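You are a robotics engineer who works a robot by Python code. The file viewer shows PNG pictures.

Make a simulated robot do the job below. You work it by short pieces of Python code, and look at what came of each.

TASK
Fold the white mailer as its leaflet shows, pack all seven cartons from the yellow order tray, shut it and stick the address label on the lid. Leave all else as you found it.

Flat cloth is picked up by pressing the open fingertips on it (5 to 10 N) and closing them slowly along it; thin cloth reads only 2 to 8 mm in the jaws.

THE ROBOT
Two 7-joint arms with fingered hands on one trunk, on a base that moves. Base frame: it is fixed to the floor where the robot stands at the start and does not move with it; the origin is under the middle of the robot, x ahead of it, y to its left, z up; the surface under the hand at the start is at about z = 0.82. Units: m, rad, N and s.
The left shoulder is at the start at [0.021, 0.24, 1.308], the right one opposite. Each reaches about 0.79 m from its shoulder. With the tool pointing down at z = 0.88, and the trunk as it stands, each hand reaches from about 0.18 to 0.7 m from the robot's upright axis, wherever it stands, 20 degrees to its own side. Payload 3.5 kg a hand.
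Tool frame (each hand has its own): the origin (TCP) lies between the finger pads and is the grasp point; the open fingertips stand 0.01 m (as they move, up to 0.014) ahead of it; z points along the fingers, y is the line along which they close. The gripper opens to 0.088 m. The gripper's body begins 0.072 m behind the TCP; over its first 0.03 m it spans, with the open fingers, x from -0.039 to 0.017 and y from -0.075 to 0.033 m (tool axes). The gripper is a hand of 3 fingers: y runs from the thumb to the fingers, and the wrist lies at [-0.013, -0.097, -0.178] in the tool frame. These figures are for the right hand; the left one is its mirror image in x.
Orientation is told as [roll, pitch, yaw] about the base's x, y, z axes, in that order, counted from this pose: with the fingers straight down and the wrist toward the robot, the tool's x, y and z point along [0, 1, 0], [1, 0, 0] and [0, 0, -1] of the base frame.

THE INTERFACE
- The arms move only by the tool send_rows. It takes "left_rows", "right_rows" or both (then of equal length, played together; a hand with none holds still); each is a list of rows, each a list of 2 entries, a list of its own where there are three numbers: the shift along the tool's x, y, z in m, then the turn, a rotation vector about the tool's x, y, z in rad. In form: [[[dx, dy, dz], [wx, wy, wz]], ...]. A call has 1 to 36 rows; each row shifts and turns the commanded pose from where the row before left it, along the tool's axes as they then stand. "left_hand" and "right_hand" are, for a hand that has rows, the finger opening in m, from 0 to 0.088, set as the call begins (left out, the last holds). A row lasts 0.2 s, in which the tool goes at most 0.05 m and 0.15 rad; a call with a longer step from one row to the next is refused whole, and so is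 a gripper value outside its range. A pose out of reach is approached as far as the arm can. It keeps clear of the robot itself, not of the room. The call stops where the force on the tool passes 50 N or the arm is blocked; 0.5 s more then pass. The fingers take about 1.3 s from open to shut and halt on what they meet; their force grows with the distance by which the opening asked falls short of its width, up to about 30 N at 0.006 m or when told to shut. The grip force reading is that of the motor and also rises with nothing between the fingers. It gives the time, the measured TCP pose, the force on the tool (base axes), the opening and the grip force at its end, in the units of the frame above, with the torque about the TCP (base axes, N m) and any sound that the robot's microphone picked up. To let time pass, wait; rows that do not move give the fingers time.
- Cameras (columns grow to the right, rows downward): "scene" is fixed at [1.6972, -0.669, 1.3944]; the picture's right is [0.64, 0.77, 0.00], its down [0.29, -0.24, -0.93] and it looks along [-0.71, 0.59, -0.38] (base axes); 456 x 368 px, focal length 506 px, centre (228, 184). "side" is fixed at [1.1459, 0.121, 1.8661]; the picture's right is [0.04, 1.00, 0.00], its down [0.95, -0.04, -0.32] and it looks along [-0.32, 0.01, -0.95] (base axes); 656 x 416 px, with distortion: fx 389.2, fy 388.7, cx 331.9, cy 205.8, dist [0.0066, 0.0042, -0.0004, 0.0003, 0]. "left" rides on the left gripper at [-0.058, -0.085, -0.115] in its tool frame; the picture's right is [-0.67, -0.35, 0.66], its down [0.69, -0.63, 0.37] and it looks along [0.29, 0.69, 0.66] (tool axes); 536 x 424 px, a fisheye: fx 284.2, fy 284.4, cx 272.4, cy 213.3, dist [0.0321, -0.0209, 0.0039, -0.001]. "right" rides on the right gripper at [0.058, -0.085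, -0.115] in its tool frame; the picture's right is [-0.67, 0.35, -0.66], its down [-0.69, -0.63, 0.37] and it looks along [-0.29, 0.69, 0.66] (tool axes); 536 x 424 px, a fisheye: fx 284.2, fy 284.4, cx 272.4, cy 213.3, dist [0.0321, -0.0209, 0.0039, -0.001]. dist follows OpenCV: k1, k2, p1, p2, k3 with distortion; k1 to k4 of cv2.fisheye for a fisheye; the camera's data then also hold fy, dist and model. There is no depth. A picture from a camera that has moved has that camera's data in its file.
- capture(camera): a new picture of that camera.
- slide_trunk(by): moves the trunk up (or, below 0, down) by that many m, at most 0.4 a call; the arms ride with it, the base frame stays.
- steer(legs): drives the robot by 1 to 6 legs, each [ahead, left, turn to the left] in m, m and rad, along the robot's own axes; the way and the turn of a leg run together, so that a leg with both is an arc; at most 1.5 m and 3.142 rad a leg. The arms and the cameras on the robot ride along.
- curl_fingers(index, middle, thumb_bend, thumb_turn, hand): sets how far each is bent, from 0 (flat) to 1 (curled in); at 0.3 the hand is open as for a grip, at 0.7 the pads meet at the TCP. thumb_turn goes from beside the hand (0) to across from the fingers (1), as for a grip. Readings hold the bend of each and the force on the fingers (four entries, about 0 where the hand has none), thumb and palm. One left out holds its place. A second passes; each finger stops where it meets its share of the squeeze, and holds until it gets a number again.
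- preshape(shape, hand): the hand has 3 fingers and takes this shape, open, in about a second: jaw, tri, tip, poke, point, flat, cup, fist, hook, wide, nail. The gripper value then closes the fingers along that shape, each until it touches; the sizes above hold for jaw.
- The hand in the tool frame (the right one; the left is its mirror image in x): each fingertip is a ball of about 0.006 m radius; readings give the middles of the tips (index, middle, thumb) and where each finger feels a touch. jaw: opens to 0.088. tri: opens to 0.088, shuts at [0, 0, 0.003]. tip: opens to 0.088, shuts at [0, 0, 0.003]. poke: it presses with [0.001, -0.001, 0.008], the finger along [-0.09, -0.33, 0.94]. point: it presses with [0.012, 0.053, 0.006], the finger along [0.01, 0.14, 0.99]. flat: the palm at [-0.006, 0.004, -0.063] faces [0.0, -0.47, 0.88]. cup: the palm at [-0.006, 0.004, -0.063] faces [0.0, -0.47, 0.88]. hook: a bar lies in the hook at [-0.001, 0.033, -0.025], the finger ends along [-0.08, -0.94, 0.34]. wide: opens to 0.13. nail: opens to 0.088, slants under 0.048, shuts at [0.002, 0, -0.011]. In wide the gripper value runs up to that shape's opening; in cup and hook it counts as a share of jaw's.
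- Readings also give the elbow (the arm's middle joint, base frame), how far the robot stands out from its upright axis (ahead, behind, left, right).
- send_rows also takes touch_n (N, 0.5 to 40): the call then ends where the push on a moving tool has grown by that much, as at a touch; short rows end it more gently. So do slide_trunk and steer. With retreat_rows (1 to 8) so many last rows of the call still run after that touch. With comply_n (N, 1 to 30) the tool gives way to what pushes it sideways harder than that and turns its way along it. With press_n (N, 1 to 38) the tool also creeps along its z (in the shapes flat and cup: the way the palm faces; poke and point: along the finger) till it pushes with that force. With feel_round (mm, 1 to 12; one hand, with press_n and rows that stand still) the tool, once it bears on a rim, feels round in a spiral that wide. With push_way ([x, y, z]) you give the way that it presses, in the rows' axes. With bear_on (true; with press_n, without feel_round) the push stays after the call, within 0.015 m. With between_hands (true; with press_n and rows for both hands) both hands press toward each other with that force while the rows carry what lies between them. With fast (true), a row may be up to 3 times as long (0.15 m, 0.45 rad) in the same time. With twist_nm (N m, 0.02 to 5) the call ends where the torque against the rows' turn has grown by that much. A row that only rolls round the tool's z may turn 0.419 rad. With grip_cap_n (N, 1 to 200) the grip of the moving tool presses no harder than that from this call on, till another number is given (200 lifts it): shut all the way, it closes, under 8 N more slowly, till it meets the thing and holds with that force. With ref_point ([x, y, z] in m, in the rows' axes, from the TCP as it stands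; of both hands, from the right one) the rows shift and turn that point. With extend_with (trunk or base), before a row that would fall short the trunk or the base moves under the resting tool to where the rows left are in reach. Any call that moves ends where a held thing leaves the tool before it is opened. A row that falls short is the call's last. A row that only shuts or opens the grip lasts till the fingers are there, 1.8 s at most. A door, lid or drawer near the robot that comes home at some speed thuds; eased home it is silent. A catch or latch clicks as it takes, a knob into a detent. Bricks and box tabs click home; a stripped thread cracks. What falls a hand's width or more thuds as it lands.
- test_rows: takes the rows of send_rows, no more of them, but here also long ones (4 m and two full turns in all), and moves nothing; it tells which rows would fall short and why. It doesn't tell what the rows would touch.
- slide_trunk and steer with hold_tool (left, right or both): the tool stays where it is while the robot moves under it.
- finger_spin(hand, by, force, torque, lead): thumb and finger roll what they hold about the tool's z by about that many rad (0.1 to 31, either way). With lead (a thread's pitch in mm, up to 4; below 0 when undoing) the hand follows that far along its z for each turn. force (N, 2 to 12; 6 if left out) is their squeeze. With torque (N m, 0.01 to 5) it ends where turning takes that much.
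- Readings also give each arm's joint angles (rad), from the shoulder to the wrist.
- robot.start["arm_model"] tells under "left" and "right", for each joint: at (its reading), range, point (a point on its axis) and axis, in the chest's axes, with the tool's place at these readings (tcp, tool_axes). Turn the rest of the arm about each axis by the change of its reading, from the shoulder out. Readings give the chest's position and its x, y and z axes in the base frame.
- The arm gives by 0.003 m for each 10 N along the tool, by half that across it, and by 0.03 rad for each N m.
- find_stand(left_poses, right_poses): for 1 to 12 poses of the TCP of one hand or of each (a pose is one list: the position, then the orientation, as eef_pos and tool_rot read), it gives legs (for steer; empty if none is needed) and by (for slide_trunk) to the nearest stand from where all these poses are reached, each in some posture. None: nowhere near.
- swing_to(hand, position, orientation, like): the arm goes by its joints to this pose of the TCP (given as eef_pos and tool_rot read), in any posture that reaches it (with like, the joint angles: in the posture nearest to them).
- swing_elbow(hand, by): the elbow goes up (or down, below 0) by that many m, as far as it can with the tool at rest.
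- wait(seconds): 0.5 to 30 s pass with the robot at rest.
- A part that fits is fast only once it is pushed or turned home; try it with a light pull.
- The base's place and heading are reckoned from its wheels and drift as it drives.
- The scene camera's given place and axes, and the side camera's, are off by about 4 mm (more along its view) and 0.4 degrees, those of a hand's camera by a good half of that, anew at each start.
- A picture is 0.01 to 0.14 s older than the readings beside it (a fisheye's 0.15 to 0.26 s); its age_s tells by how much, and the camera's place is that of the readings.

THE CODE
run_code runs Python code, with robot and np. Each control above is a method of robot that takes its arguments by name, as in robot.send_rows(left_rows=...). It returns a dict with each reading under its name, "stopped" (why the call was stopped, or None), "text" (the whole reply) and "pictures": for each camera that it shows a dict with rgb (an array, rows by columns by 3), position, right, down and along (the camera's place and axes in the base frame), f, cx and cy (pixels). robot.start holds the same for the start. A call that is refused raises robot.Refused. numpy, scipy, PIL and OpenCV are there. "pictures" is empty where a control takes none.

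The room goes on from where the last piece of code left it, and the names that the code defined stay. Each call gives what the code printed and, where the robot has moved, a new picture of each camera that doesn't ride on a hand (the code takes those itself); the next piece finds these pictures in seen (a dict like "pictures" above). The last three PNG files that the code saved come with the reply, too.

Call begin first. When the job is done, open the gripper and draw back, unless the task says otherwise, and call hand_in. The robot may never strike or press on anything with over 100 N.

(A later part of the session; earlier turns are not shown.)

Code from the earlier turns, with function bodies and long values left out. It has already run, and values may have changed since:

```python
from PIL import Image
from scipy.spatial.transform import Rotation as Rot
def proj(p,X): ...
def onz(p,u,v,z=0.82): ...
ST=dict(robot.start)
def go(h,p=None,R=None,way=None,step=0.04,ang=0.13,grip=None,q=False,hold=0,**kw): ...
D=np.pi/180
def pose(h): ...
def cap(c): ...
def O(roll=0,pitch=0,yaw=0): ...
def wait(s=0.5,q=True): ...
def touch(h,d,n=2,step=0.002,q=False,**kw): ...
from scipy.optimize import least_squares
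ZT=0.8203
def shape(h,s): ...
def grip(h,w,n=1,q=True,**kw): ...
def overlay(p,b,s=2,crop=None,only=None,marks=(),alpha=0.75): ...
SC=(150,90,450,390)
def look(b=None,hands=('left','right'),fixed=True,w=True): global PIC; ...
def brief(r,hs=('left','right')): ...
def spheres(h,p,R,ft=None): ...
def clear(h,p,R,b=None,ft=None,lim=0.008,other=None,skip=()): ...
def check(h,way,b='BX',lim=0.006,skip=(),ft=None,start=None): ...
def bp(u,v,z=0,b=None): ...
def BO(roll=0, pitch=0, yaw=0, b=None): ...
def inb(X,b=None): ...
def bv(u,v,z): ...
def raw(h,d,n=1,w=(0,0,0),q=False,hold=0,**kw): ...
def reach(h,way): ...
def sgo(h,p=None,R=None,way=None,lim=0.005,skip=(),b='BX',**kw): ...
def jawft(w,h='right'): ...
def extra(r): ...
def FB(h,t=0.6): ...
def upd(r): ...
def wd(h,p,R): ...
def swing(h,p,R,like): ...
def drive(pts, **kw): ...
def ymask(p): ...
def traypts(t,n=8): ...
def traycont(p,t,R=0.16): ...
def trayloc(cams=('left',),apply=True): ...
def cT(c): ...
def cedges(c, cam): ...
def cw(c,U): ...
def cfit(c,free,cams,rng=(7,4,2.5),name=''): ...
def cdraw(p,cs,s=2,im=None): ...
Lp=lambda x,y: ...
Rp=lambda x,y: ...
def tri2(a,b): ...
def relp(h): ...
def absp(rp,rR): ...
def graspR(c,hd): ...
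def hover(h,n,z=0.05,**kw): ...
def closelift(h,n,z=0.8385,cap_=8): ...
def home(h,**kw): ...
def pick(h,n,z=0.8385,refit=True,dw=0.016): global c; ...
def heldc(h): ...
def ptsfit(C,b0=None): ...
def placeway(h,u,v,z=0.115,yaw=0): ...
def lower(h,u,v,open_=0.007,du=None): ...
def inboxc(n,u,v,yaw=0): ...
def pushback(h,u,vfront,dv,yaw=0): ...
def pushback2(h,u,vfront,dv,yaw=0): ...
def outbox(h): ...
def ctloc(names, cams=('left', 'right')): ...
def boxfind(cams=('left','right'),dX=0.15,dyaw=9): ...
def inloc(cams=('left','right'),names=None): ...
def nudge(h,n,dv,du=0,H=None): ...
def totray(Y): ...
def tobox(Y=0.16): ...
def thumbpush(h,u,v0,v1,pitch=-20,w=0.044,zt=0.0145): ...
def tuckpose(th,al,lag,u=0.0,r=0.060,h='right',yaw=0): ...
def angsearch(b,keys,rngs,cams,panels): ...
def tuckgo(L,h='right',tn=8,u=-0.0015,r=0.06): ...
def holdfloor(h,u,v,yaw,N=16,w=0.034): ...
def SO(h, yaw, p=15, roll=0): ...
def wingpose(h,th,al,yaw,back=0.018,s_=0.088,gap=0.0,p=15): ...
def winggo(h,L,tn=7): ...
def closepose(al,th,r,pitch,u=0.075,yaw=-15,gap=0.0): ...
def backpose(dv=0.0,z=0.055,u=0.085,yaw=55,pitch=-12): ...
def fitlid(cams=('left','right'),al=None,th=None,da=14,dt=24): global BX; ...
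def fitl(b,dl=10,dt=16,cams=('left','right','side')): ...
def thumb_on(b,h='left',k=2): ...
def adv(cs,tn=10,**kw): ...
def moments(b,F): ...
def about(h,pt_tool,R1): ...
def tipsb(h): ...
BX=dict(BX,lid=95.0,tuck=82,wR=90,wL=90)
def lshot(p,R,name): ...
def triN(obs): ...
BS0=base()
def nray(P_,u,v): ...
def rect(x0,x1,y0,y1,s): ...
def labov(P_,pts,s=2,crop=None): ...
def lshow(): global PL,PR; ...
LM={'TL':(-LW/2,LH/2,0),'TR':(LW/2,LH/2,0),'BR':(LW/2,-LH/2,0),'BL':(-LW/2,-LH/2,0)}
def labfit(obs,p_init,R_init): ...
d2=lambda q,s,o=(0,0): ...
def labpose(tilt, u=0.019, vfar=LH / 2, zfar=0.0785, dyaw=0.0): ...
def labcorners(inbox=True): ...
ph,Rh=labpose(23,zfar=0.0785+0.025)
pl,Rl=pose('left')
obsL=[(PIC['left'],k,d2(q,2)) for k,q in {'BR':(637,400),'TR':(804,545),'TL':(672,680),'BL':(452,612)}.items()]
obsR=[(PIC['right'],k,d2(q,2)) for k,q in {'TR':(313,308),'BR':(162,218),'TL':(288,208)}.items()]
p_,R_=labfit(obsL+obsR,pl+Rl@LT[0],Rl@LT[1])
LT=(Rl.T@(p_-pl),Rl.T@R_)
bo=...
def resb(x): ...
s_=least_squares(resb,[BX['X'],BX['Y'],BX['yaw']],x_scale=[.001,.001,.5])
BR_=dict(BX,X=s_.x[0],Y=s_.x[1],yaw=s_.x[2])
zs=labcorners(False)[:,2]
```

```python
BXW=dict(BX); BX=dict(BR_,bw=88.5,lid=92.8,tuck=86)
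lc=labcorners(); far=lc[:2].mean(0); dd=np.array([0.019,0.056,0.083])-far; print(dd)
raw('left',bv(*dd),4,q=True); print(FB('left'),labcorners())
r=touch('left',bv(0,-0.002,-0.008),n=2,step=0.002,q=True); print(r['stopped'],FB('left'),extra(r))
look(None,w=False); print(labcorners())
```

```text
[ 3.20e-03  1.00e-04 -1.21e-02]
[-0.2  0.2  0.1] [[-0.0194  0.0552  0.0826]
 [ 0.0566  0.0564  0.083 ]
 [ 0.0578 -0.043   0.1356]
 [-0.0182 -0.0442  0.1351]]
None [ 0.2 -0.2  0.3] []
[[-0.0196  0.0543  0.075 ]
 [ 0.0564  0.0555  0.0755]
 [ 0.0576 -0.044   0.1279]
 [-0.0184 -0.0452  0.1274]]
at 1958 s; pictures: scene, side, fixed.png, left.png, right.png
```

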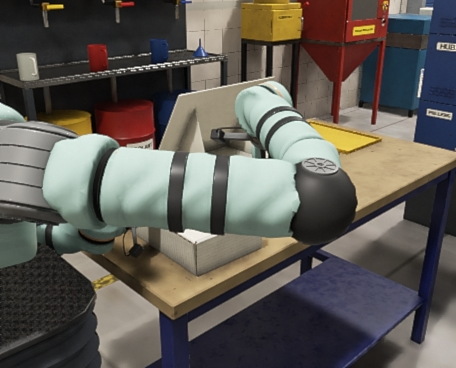

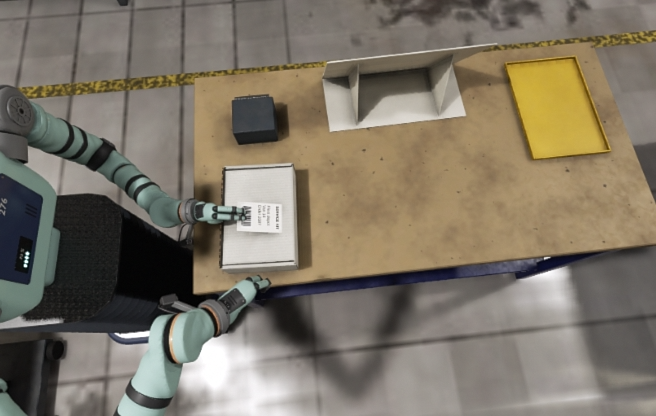

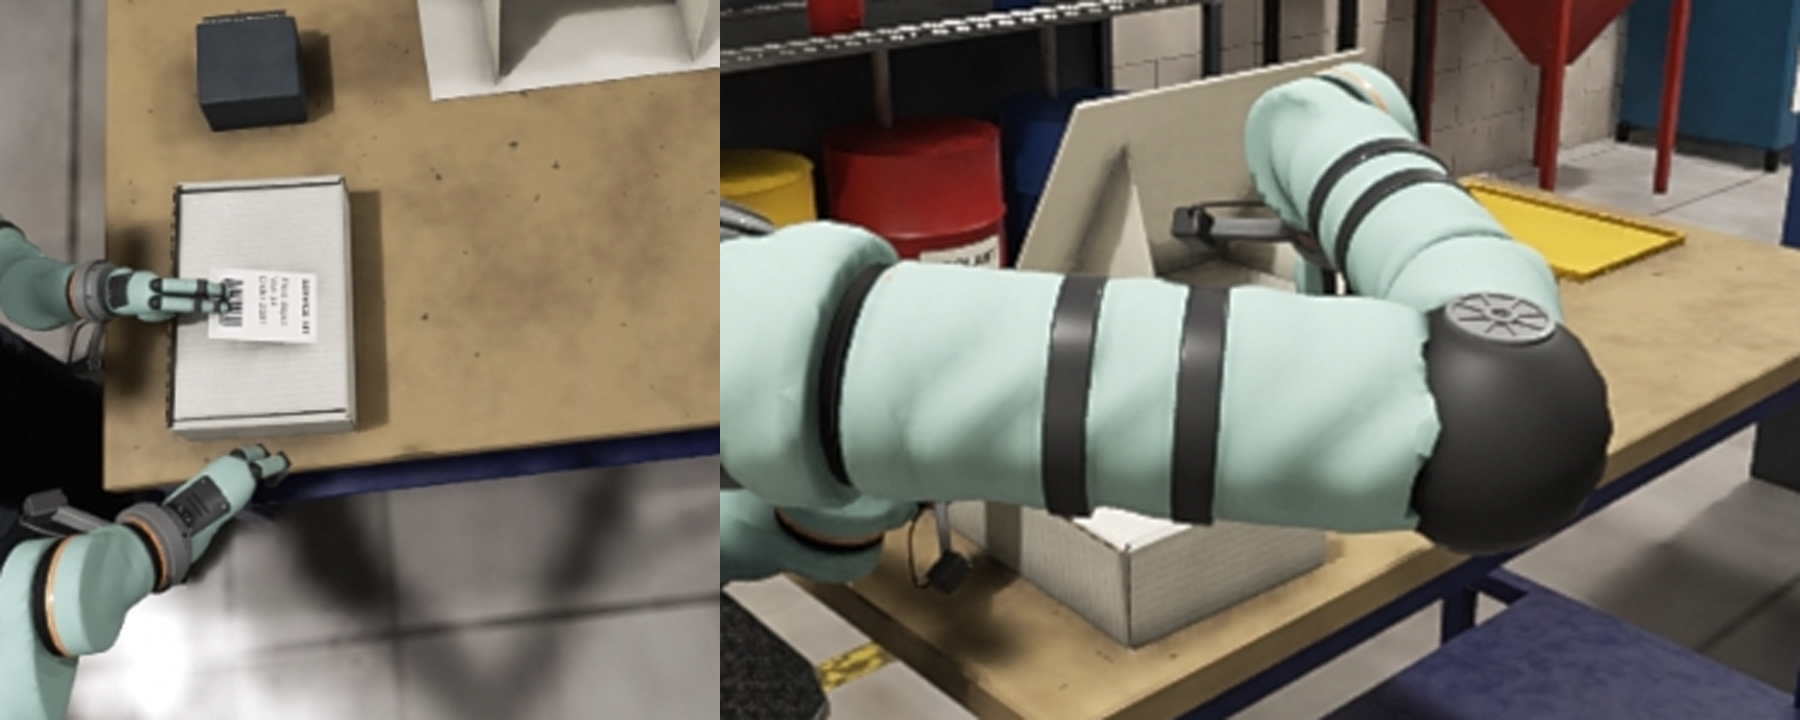

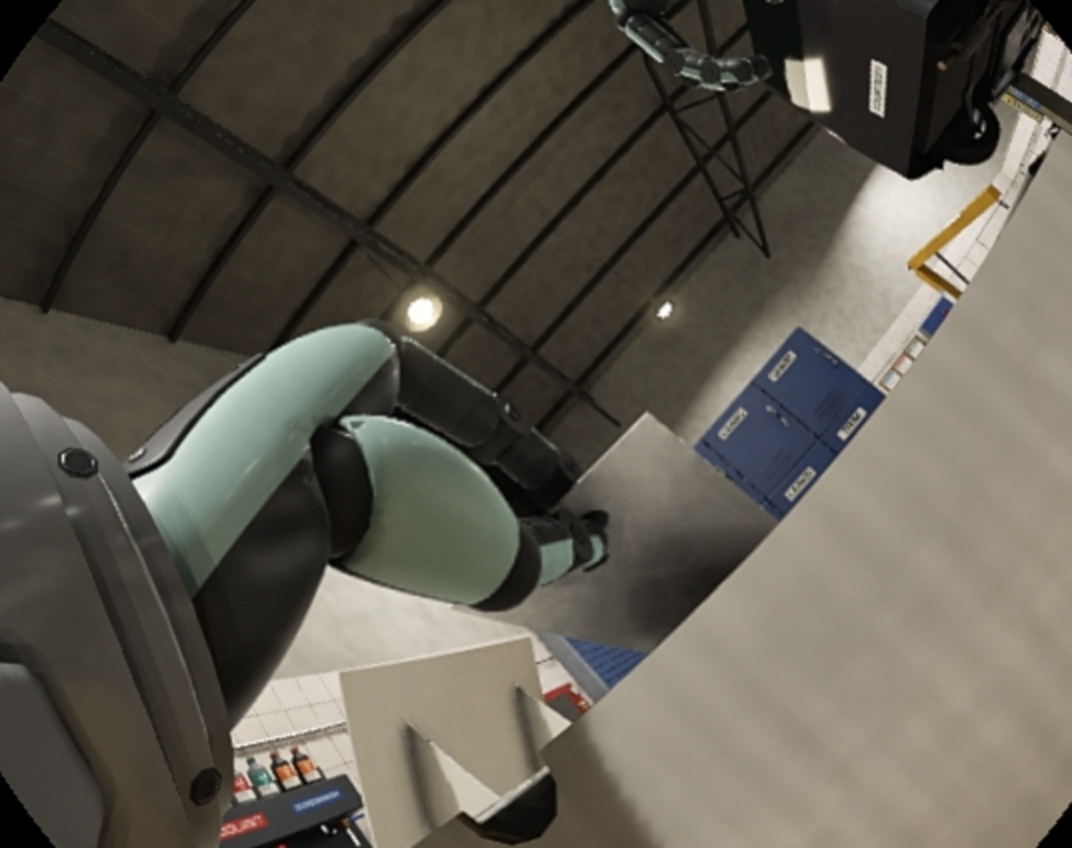

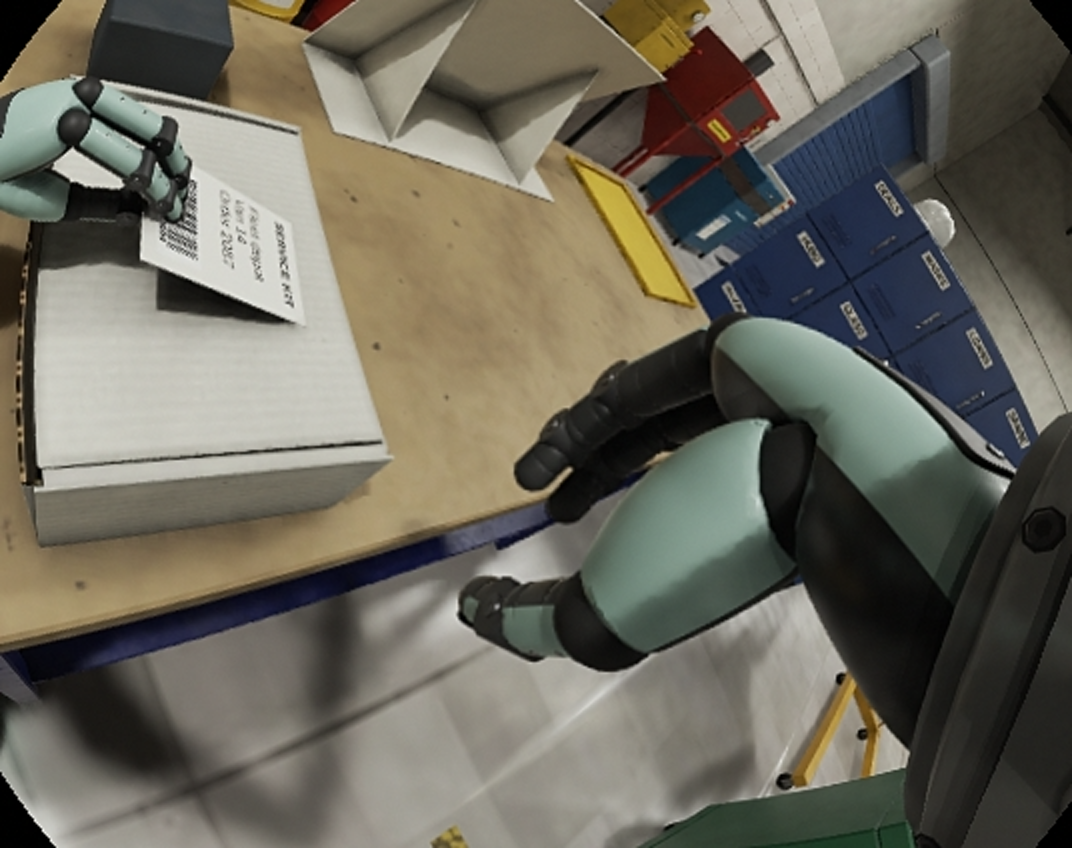

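```python
pl,Rl=pose('left')
obsL=[(PIC['left'],k,d2(q,2)) for k,q in {'BR':(647,411),'BL':(451,606)}.items()]
obsR=[(PIC['right'],k,d2(q,2)) for k,q in {'TR':(304,325),'BR':(139,258),'TL':(291,223)}.items()]
p_,R_=labfit(obsL+obsR,pl+Rl@LT[0],Rl@LT[1]); LT=(Rl.T@(p_-pl),Rl.T@R_); print(np.round(LT[0],4)); print(labcorners())
zs=labcorners(False)[:,2]
print(np.array([inb(onz(PIC['side'],*d2(q,2.4,SC[:2]),z=z_),BXW) for q,z_ in zip([(316,273),(317,343),(208,339),(210,269)],zs)]))
print(clear('left',pl,Rl,BX,lim=0.03)); brief(wait(0.5))
PK=np.array([0.001,-0.001,0.008])
def pokepose(u,v,z,yaw=70,pitch=-15):
    R=BO(0,pitch,yaw); return bp(u,v,z)-R@PK,R
for yw in (55,65,75):
    p_,R_=pokepose(0.019,0.047,0.085,yw); print(yw,wd('right',p_,R_),reach('right',[(p_+[0,0,0.05],R_),(p_,R_)]),clear('right',p_,R_,None,ft=jawft(0.0),lim=0.04,other=spheres('left',pl,Rl)))
```

```text
res [ 0.4 -0.1 -0.5  0.2  0.3  0.7  0.2 -0.5  0.  -0.2]
[0.0025 0.0009 0.0415]
[[-0.0186  0.0607  0.0883]
 [ 0.057   0.0576  0.0822]
 [ 0.0561 -0.0472  0.123 ]
 [-0.0196 -0.0441  0.1291]]
[[-0.0188  0.063   0.0883]
 [ 0.0578  0.0608  0.0822]
 [ 0.0565 -0.045   0.123 ]
 [-0.0168 -0.0419  0.1291]]
{'thb/fw': 20, 'thb/lid': 25, 'thb/tuck': 25, 'thm/fw': 27, 'thm/lid': 22, 'thm/tuck': 27}
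t=1958.2 stop=None
 l p=[0.1626, 0.1436, 0.9391] rpy=[17.7, -68.8, -23.1] F=[0.0, 0.0, 0.6] w=0.0003 g=29.9 ff=[16.8, 10.3, 0.0, 0.0, 27.1, 0.1] q=[0.14, 0.23, -0.69, 1.9, -1.41, -0.73, 1.71] el=[-0.24, 0.38, 0.89]
 r p=[0.1996, -0.0586, 1.039] rpy=[-0.0, -7.9, 34.8] F=[0.3, -0.4, -0.9] w=0.0307 g=0.1 ff=[0.1, 0.0, 0.1, 0.0, 0.0, 0.1] q=[1.18, 1.16, -0.91, 1.99, 1.48, -1.16, 0.85] el=[-0.06, -0.37, 1.17]
55 0.531 None {'palm/other': 32, 'palm2/other': 39, 'thb/other': 24, 'cam/other': 9, 'thm/other': 32}
65 0.547 None {'thb/other': 30, 'cam/other': 29, 'thm/other': 38}
75 0.567 None {'thb/other': 35}
at 1958 s; pictures: scene, side
```

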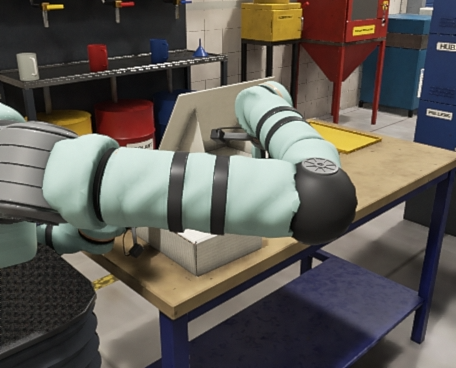

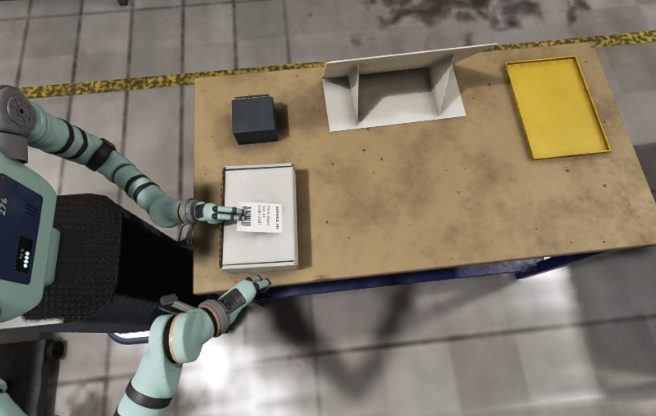

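```python
pl,Rl=pose('left'); lc=labcorners(False); ax=(lc[:2].mean(0)-lc[2:].mean(0)); ax/=np.linalg.norm(ax)
Rn=Rot.from_rotvec(-ax*3.5*D).as_matrix()@Rl; pn=pl+bv(0,-0.005,-0.008)
print(np.array([inb(pn+Rn@(LT[0]+LT[1]@np.array(v))) for v in LM.values()]),clear('left',pn,Rn,BX,lim=0.03))
r=go('left',pn,Rn,step=0.002,ang=0.02,touch_n=2.5,q=True); print(r['stopped'],FB('left'))
shape('right','poke'); print(ST['right_fingertips'])
p_,R_=pokepose(0.019,0.047,0.085+0.02,68)
sgo('right',way=[(p_+bv(0.06,0.0,0.05),R_),(p_,R_)],step=0.02,ang=0.1,b=None)
look(None)
```

```text
[[-0.019   0.0548  0.078 ]
 [ 0.057   0.0535  0.0762]
 [ 0.0561 -0.0513  0.1171]
 [-0.0198 -0.0501  0.1188]] {'palm/fw': 28, 'thb/fw': 12, 'thb/lid': 19, 'thb/tuck': 19, 'idxT/lid': 29, 'midT/lid': 28, 'thm/fw': 17, 'thm/lid': 14, 'thm/tuck': 18, 'thmT/lid': 24}
None [-0.  -0.4  0.3]
[[0.0018, 0.0026, 0.0032], [-0.0083, -0.003, -0.0376], [0.0104, 0.0009, -0.0327]]
t=1964.9 stop=None
 r p=[0.242, 0.1417, 0.9343] rpy=[-0.2, -15.0, 65.5] F=[-0.5, -0.7, -0.6] w=0.0000 g=0.1 ff=[0.0, 0.1, 0.0, 0.0, 0.1, 0.0] q=[1.18, 0.5, -0.98, 1.35, 1.57, -0.86, -0.04] el=[0.01, -0.21, 1.08]
at 1965 s; pictures: scene, side, fixed.png, left.png, right.png
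```

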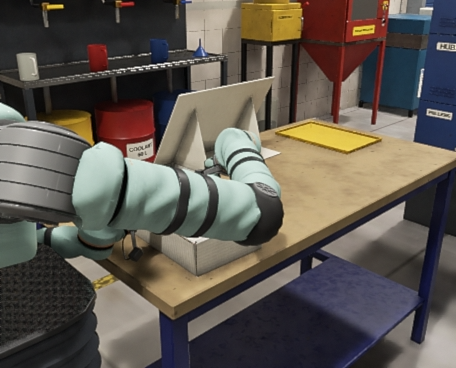

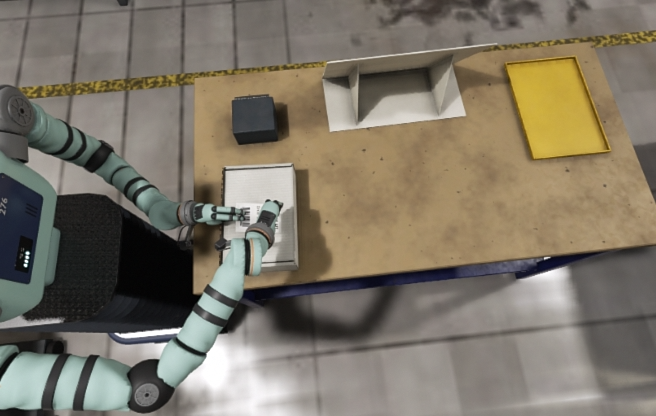

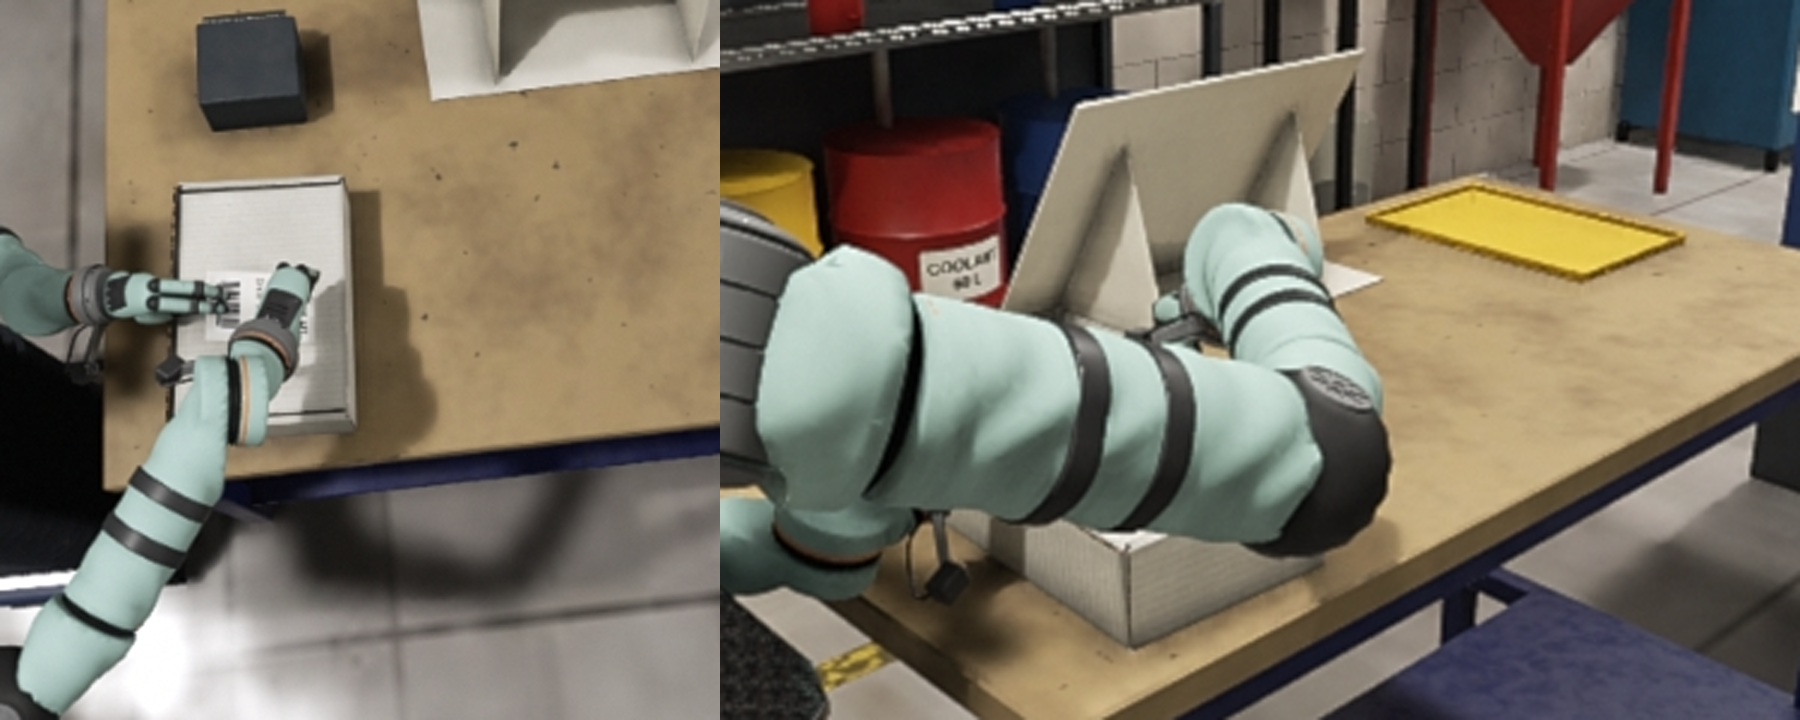

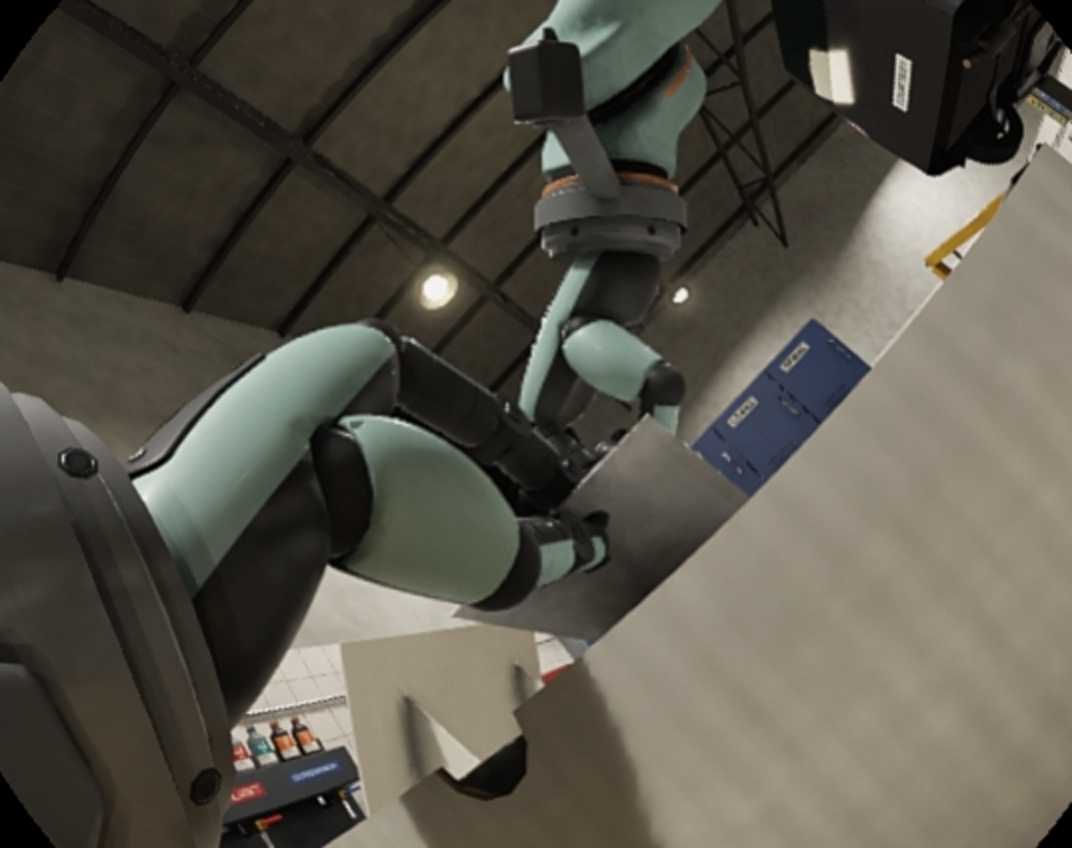

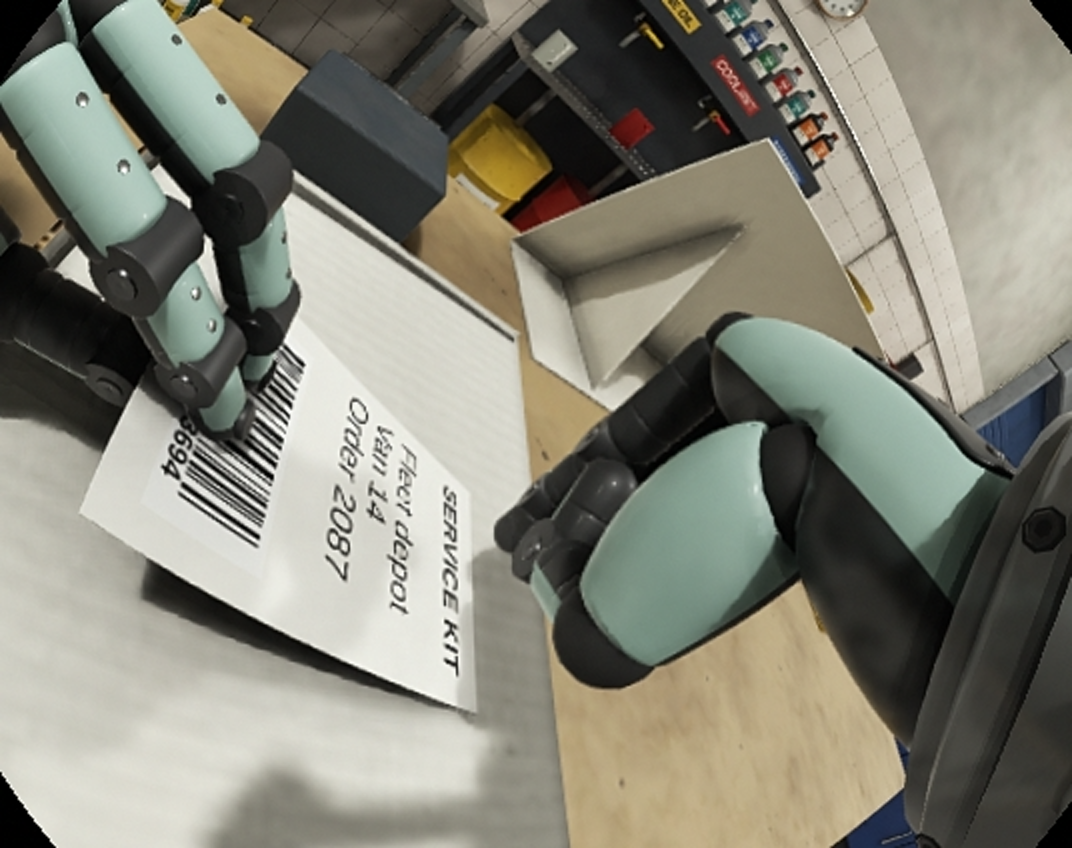

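```python
P_=PIC['right']; g=lambda q,z:inb(onz(P_,*d2(q,2),z=ZT+z))
print('TL',g((470,489),0.080),'TR',g((476,712),0.080),'back edge',g((518,345),0.080),g((530,500),0.080),g((569,840),0.080),'left gap',g((515,337),0.080),g((300,190),0.079))
pl,Rl=pose('left')
obsL=[(PIC['left'],k,d2(q,2)) for k,q in {'BR':(647,413),'BL':(453,616)}.items()]
obsR=[(PIC['right'],k,d2(q,2)) for k,q in {'TR':(476,712),'BR':(80,511),'TL':(470,489)}.items()]
p_,R_=labfit(obsL+obsR,pl+Rl@LT[0],Rl@LT[1]); LT=(Rl.T@(p_-pl),Rl.T@R_); print(labcorners()); print(tipsb('right'),tipsb('left'))
```

```text
TL [-0.019  0.057  0.08 ] TR [0.0575 0.0569 0.08  ] back edge [-0.1234  0.089   0.08  ] [-0.0283  0.0874  0.08  ] [0.0939 0.0894 0.08  ] left gap [-0.1284  0.0872  0.08  ] [-0.1244 -0.0388  0.079 ]
res [ 4.4 -0.9  2.5 -1.3  0.1 -0.5  0.3 -3.5 -0.5 -0.5]
[[-0.0186  0.0561  0.0806]
 [ 0.0574  0.0565  0.0806]
 [ 0.0579 -0.0502  0.1163]
 [-0.0181 -0.0506  0.1163]]
[[0.0164, 0.0449, 0.111], [0.0342, 0.0487, 0.1507], [0.0262, 0.0372, 0.1455]] [[0.0235, -0.0346, 0.1127], [0.0093, -0.0338, 0.1136], [0.0196, -0.0378, 0.107]]
at 1965 s; pictures: none, as the robot has not moved
```

```python
raw('right',bv(0.003,0.004,-0.017),5,q=True); print(tipsb('right')[0],FB('right'))
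r=upd(robot.send_rows(right_rows=[[[0,0,0],[0,0,0]]]*10,press_n=1.5,bear_on=True)); brief(r,('right',)); print(tipsb('right')[0],FB('right'),FB('left'),ST['right_touch'])
look(None,hands=('right',),fixed=False,w=False)
```

```text
[0.0199, 0.0498, 0.0945] [ 0.3  0.1 -0.1]
t=1969.5 stop=None
 r p=[0.2455, 0.1378, 0.9117] rpy=[-0.2, -15.0, 65.5] F=[-0.6, -0.4, -0.1] w=0.0000 g=0.1 ff=[0.0, 0.0, 0.0, 0.0, 0.0, 0.0] q=[1.14, 0.48, -0.98, 1.3, 1.58, -0.83, -0.12] el=[0.0, -0.21, 1.07]
[0.02, 0.0486, 0.0884] [-0.1  0.2 -0.1] [0.1 0.  0.3] [[0.0042, 0.0002, 0.0084], None, None]
at 1971 s; pictures: scene, side, right.png
```

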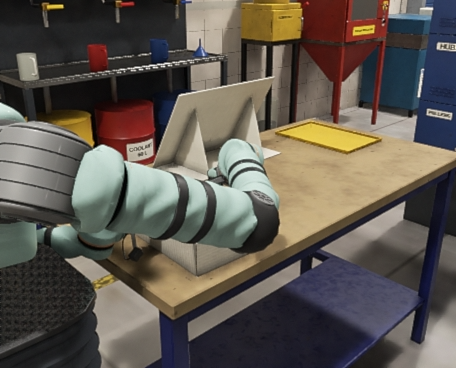

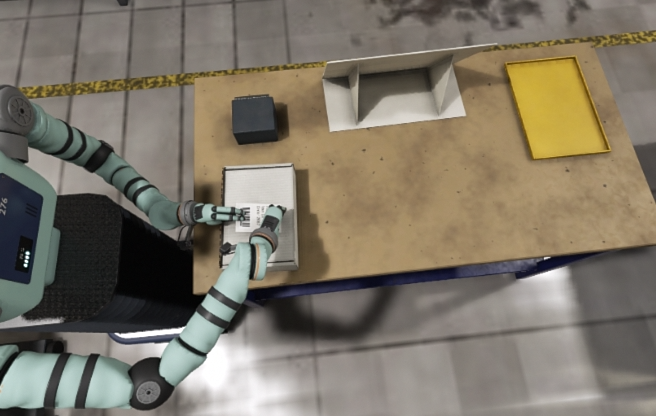

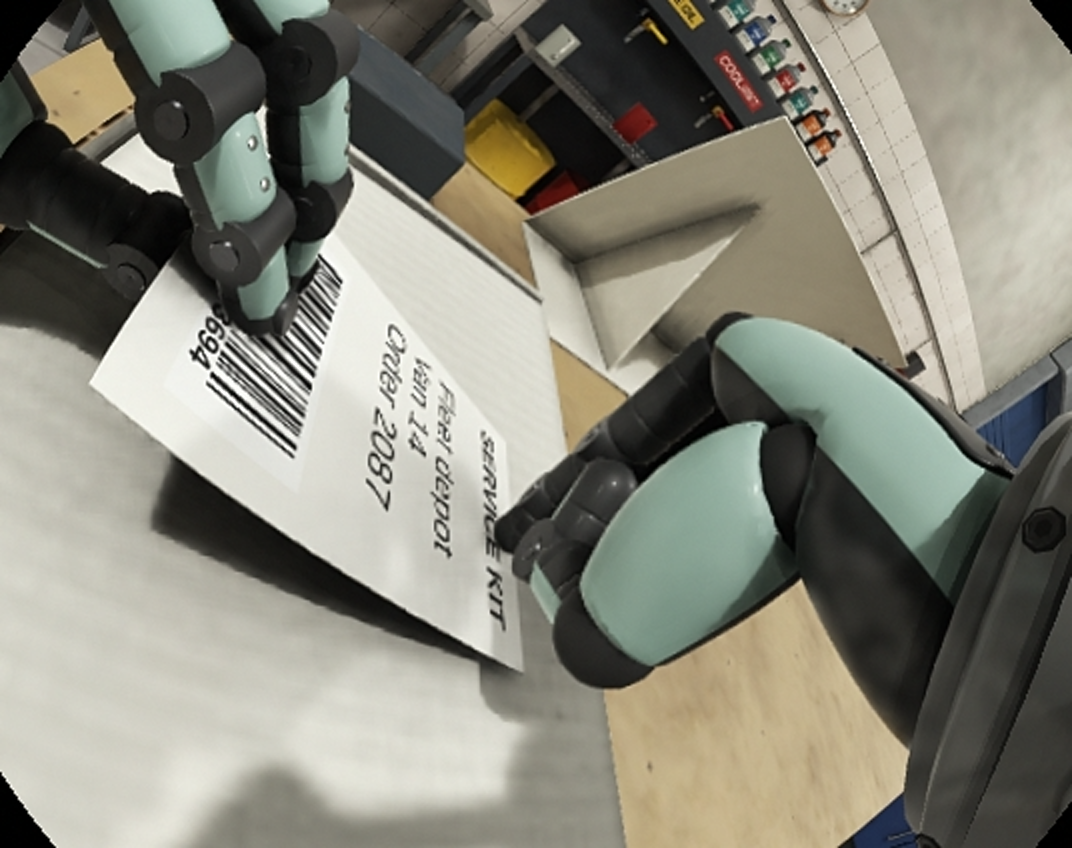

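```python
r=upd(robot.send_rows(right_rows=[[[0,0,0],[0,0,0]]]*10,press_n=2.0,bear_on=True)); print(r['text']); print(tipsb('right')[0],FB('right',1.0),FB('left'),ST['right_finger forces'],tipsb('right')[0])
```

```text
time_s: 1972.9
left_eef_pos: [0.7379, -0.4508, 0.9311]
left_tool_rot: [0.171, -1.215, 0.927]
left_ft_force: [-0.2, -0.9, 0.2]
left_mean force: [-0.15, -0.39, 0.28]
left_torque: [0.0, 0.0, -0.02]
left_gripper_width: 0.0003
left_grasp_force: 29.8
left_shape: jaw
left_bend: [0.71, 0.71, 0.72, 1.0]
left_finger forces: [16.0, 10.3, 0.1, 0.0, 26.2, 0.0]
left_fingertips: [[-0.0048, 0.0032, 0.0022], [0.0094, 0.0033, 0.0023], [-0.0014, -0.0035, 0.0011]]
left_touch: [[-0.0063, 0.0, 0.0022], [0.0089, -0.0007, 0.0021], [-0.0016, -0.0001, 0.0019]]
left_joint angles: [0.117, 0.218, -0.702, 1.874, -1.461, -0.771, 1.812]
left_elbow: [0.3705, -0.7413, 0.8851]
right_eef_pos: [0.7782, -0.3722, 0.912]
right_tool_rot: [-0.004, -0.262, 2.328]
right_ft_force: [0.1, 1.0, 1.6]
right_mean force: [0.37, 0.86, 1.97]
right_still pressing with: 2
right_torque: [0.02, 0.04, -0.04]
right_gripper_width: 0.0
right_grasp_force: 0.1
right_shape: poke
right_bend: [0.71, 0.93, 1.0, 1.0]
right_finger forces: [1.9, 0.0, 0.0, 0.0, 0.0, 0.0]
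right_fingertips: [[0.0013, 0.0003, 0.002], [-0.0078, -0.0041, -0.0391], [0.0058, -0.0024, -0.0333]]
right_touch: [[0.0036, 0.0005, 0.0078], -, -]
right_joint angles: [1.138, 0.475, -0.981, 1.3, 1.576, -0.833, -0.12]
right_elbow: [1.0063, -0.7294, 1.0649]
right joints allow a turn about the tool's z of: [2.618, -0.873]
trunk travel left (down, up): [-0.262, 0.193]
robot x, y, heading: [0.6078, -0.9173, 1.177]
stands out: [0.595, 0.254, 0.352, 0.371]
chest position: [0.6085, -0.9115, 1.1852]
chest axes: [[0.3826, 0.9182, -0.1023], [-0.9231, 0.3846, 0.0], [0.0393, 0.0945, 0.9947]]
[0.0205, 0.0497, 0.0898] [-0.1  1.   1.4] [-0.1 -0.5  0.3] [0.9, 0.0, 0.0, 0.0, 0.0, 0.0] [0.0201, 0.0497, 0.089]
at 1975 s; pictures: scene, side
```

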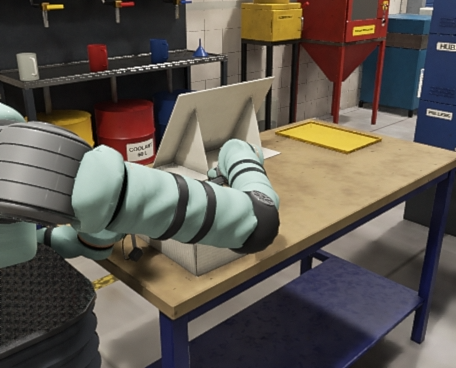

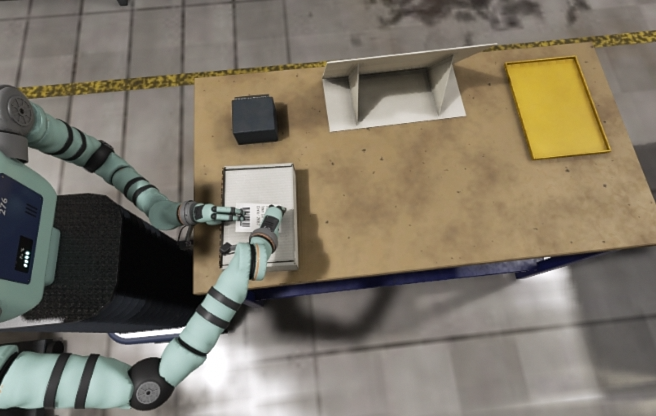

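```python
r=grip('left',0.007,n=2); brief(r); print(tipsb('left'),FB('left'),FB('right'),r.get('right_still pressing with'))
look(None,hands=('right',),fixed=False,w=False)
```

```text
t=1976.4 stop=None
 l p=[0.1578, 0.1455, 0.9309] rpy=[9.7, -69.5, -14.7] F=[-0.1, -0.2, -0.7] w=0.0066 g=0.0 ff=[0.0, 0.0, 0.1, 0.1, 0.0, 0.0] q=[0.12, 0.22, -0.7, 1.87, -1.46, -0.77, 1.81] el=[-0.25, 0.38, 0.89]
 r p=[0.2442, 0.137, 0.9103] rpy=[-0.2, -15.0, 65.5] F=[0.7, -0.3, 1.7] w=0.0000 g=0.1 ff=[1.3, 0.0, 0.0, 0.0, 0.0, 0.1] q=[1.14, 0.47, -0.98, 1.3, 1.58, -0.83, -0.12] el=[0.0, -0.21, 1.06]
[[0.0246, -0.0324, 0.1163], [0.0103, -0.0319, 0.1164], [0.0185, -0.0382, 0.1014]] [0.  0.2 0. ] [-0.2  0.1  1.6] 2
at 1978 s; pictures: scene, side, right.png
```

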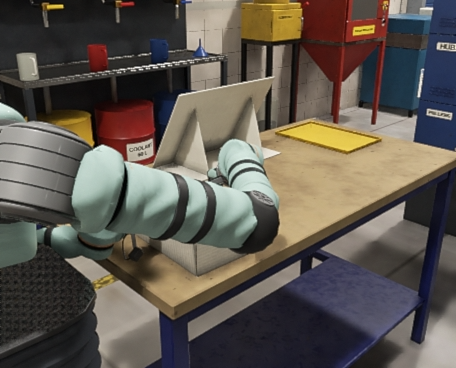

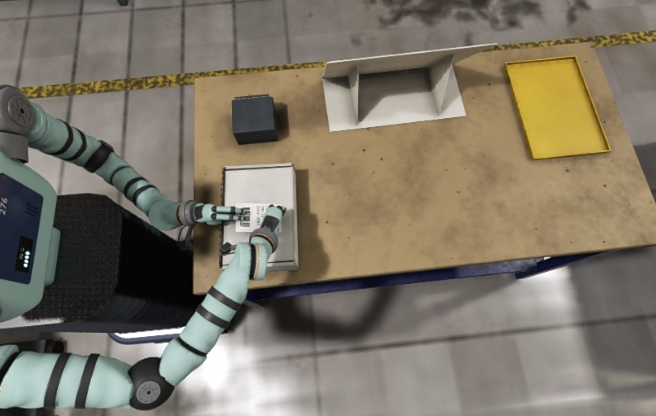

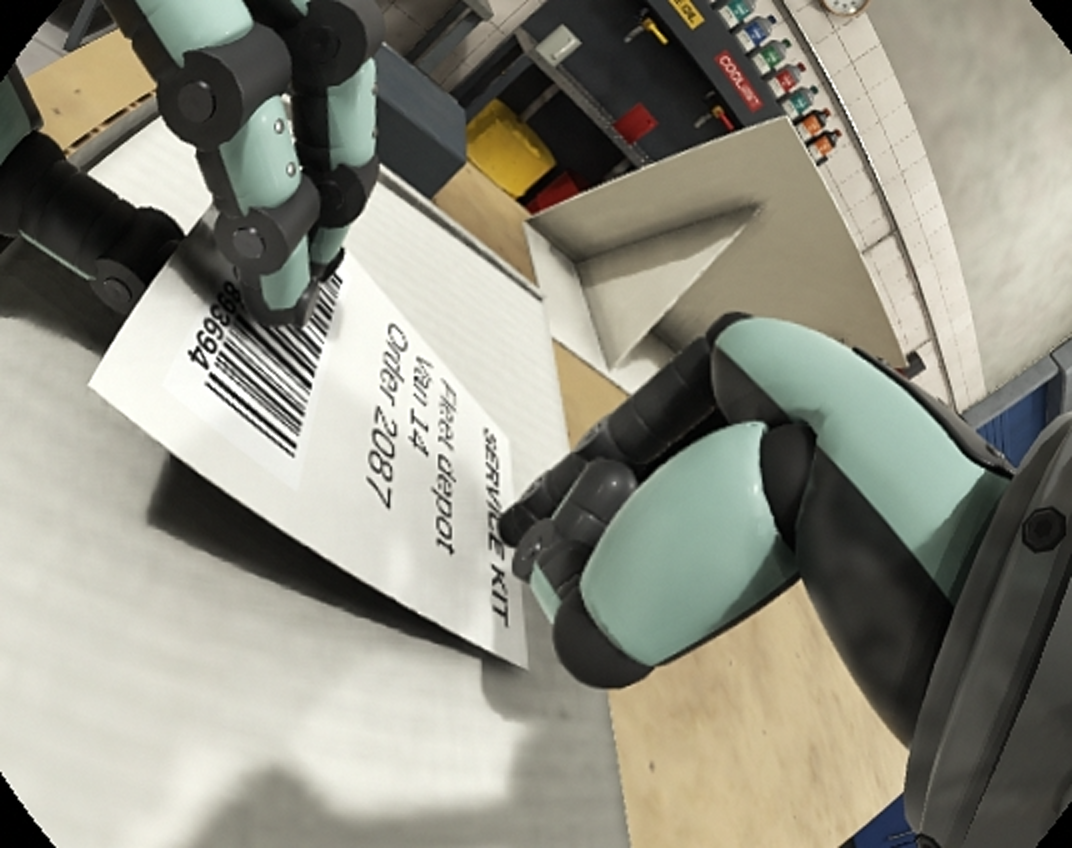

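```python
r=raw('left',bv(0,-0.014,-0.003),10,q=True,touch_n=3); print(r['stopped'],tipsb('left')[2],FB('right'),tipsb('right')[0],extra(r))
Image.fromarray(overlay(cap('right'),None,2)).save('v1.png')
r=raw('left',bv(0,-0.016,0),14,q=True,touch_n=3); print(r['stopped'],tipsb('left')[2],FB('right'),tipsb('right')[0],extra(r))
look(None,hands=('right',),fixed=False)
```

```text
None [0.02, -0.0536, 0.0973] [0.2 0.6 1.6] [0.0188, 0.051, 0.0876] []
None [0.0206, -0.071, 0.0971] [-0.2  0.3  1.9] [0.0203, 0.0495, 0.0859] []
at 1985 s; pictures: scene, side, v1.png, right.png
```

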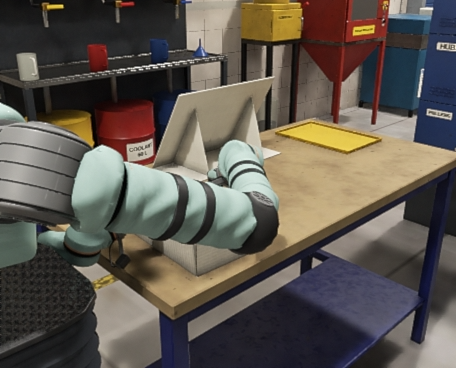

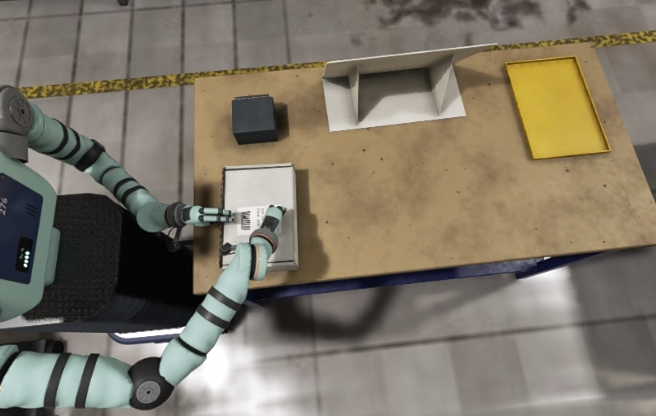

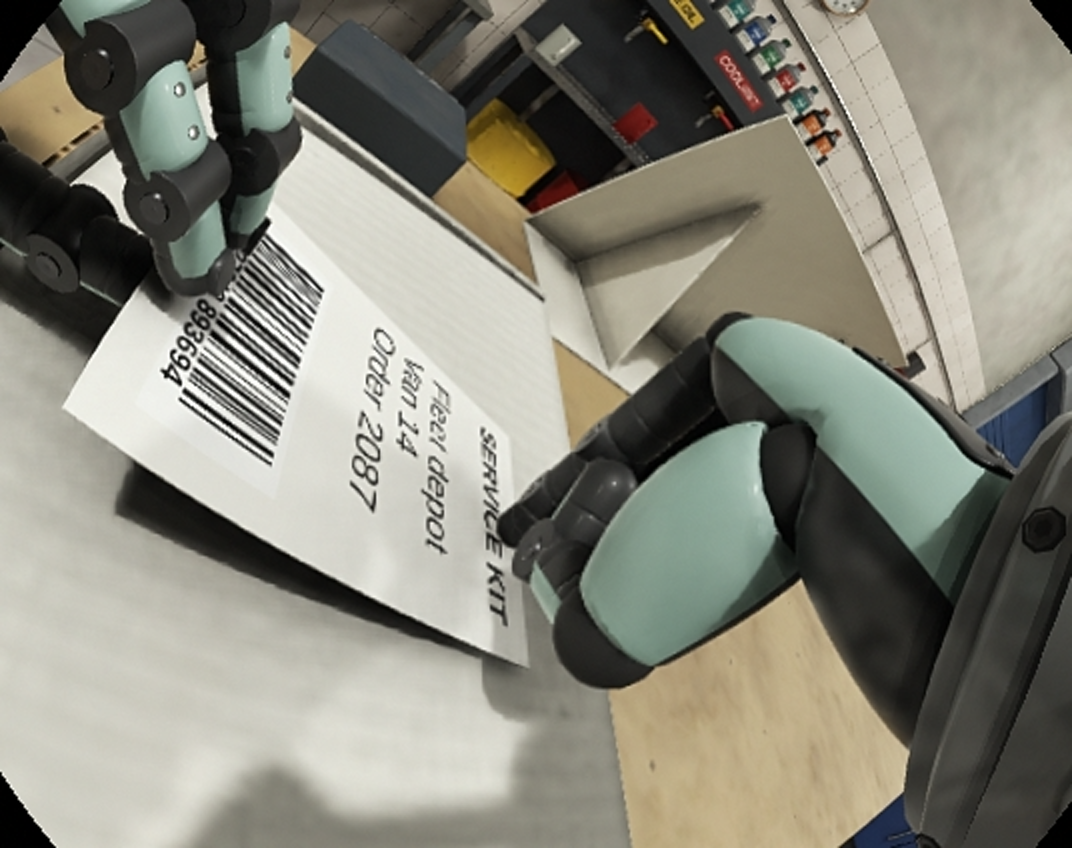

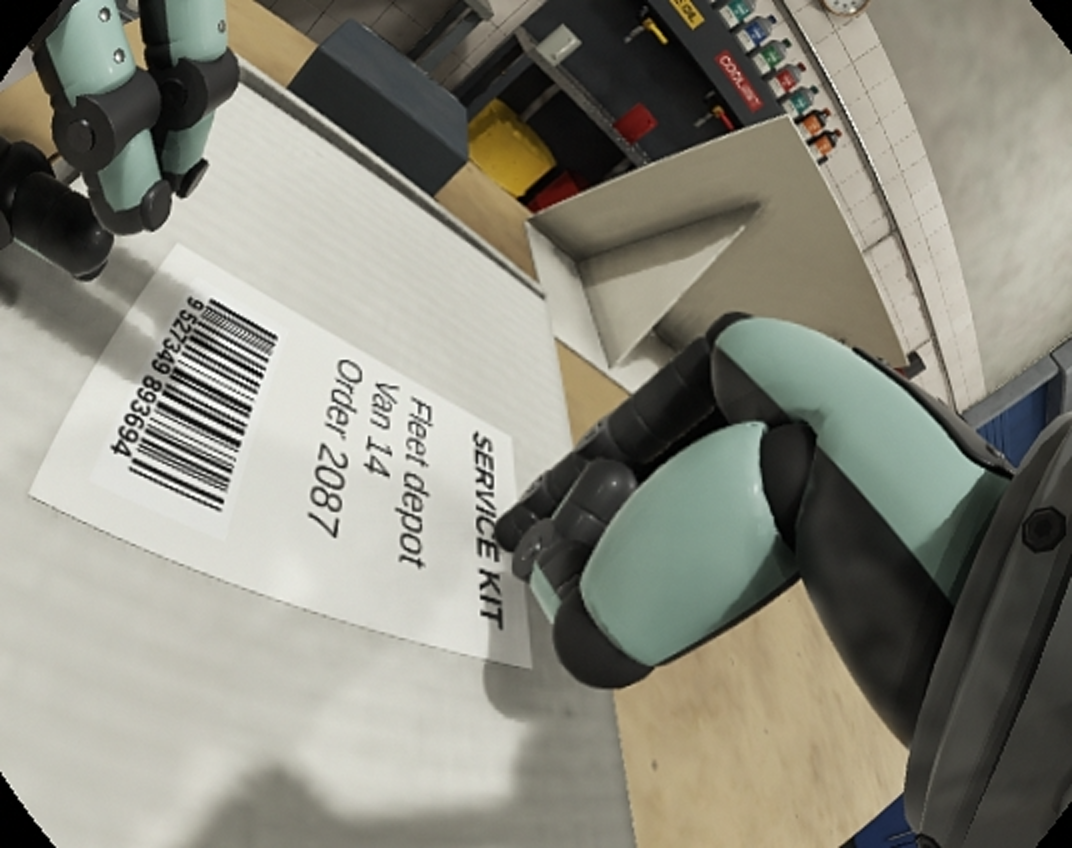

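```python
P_=PIC['right']
print('TL',g((511,437),0.0795),'TR',g((532,668),0.0795),'BR',g((28,494),0.077),'BL',g((178,242),0.077))
pl,Rl=pose('left')
w_=[(pl+bv(0,-0.005,0.04),Rl),(np.array([0.13,0.24,1.01]),O(0,-50,-20)),(np.array([0.13,0.33,1.03]),O(0,-15,-25))]
print(reach('left',w_),check('left',w_))
r=upd(robot.send_rows(right_rows=[[[0,0,0],[0,0,0]]]*15,press_n=8.0)); brief(r,('right',)); print(tipsb('right')[0],FB('right'))
```

```text
TL [-0.0193  0.0571  0.0795] TR [0.0563 0.0582 0.0795] BR [ 0.058  -0.0559  0.077 ] BL [-0.0184 -0.0568  0.077 ]
None {}
t=1988.5 stop=None
 r p=[0.2458, 0.1367, 0.9081] rpy=[-0.1, -15.0, 65.6] F=[-1.7, -0.5, 9.3] w=0.0000 g=0.0 ff=[8.5, 0.0, 0.0, 0.0, 0.0, 0.0] q=[1.13, 0.47, -0.98, 1.29, 1.58, -0.83, -0.14] el=[0.0, -0.21, 1.06]
[0.021, 0.0492, 0.0854] [-0.3 -1.2  9. ]
at 1989 s; pictures: scene, side
```

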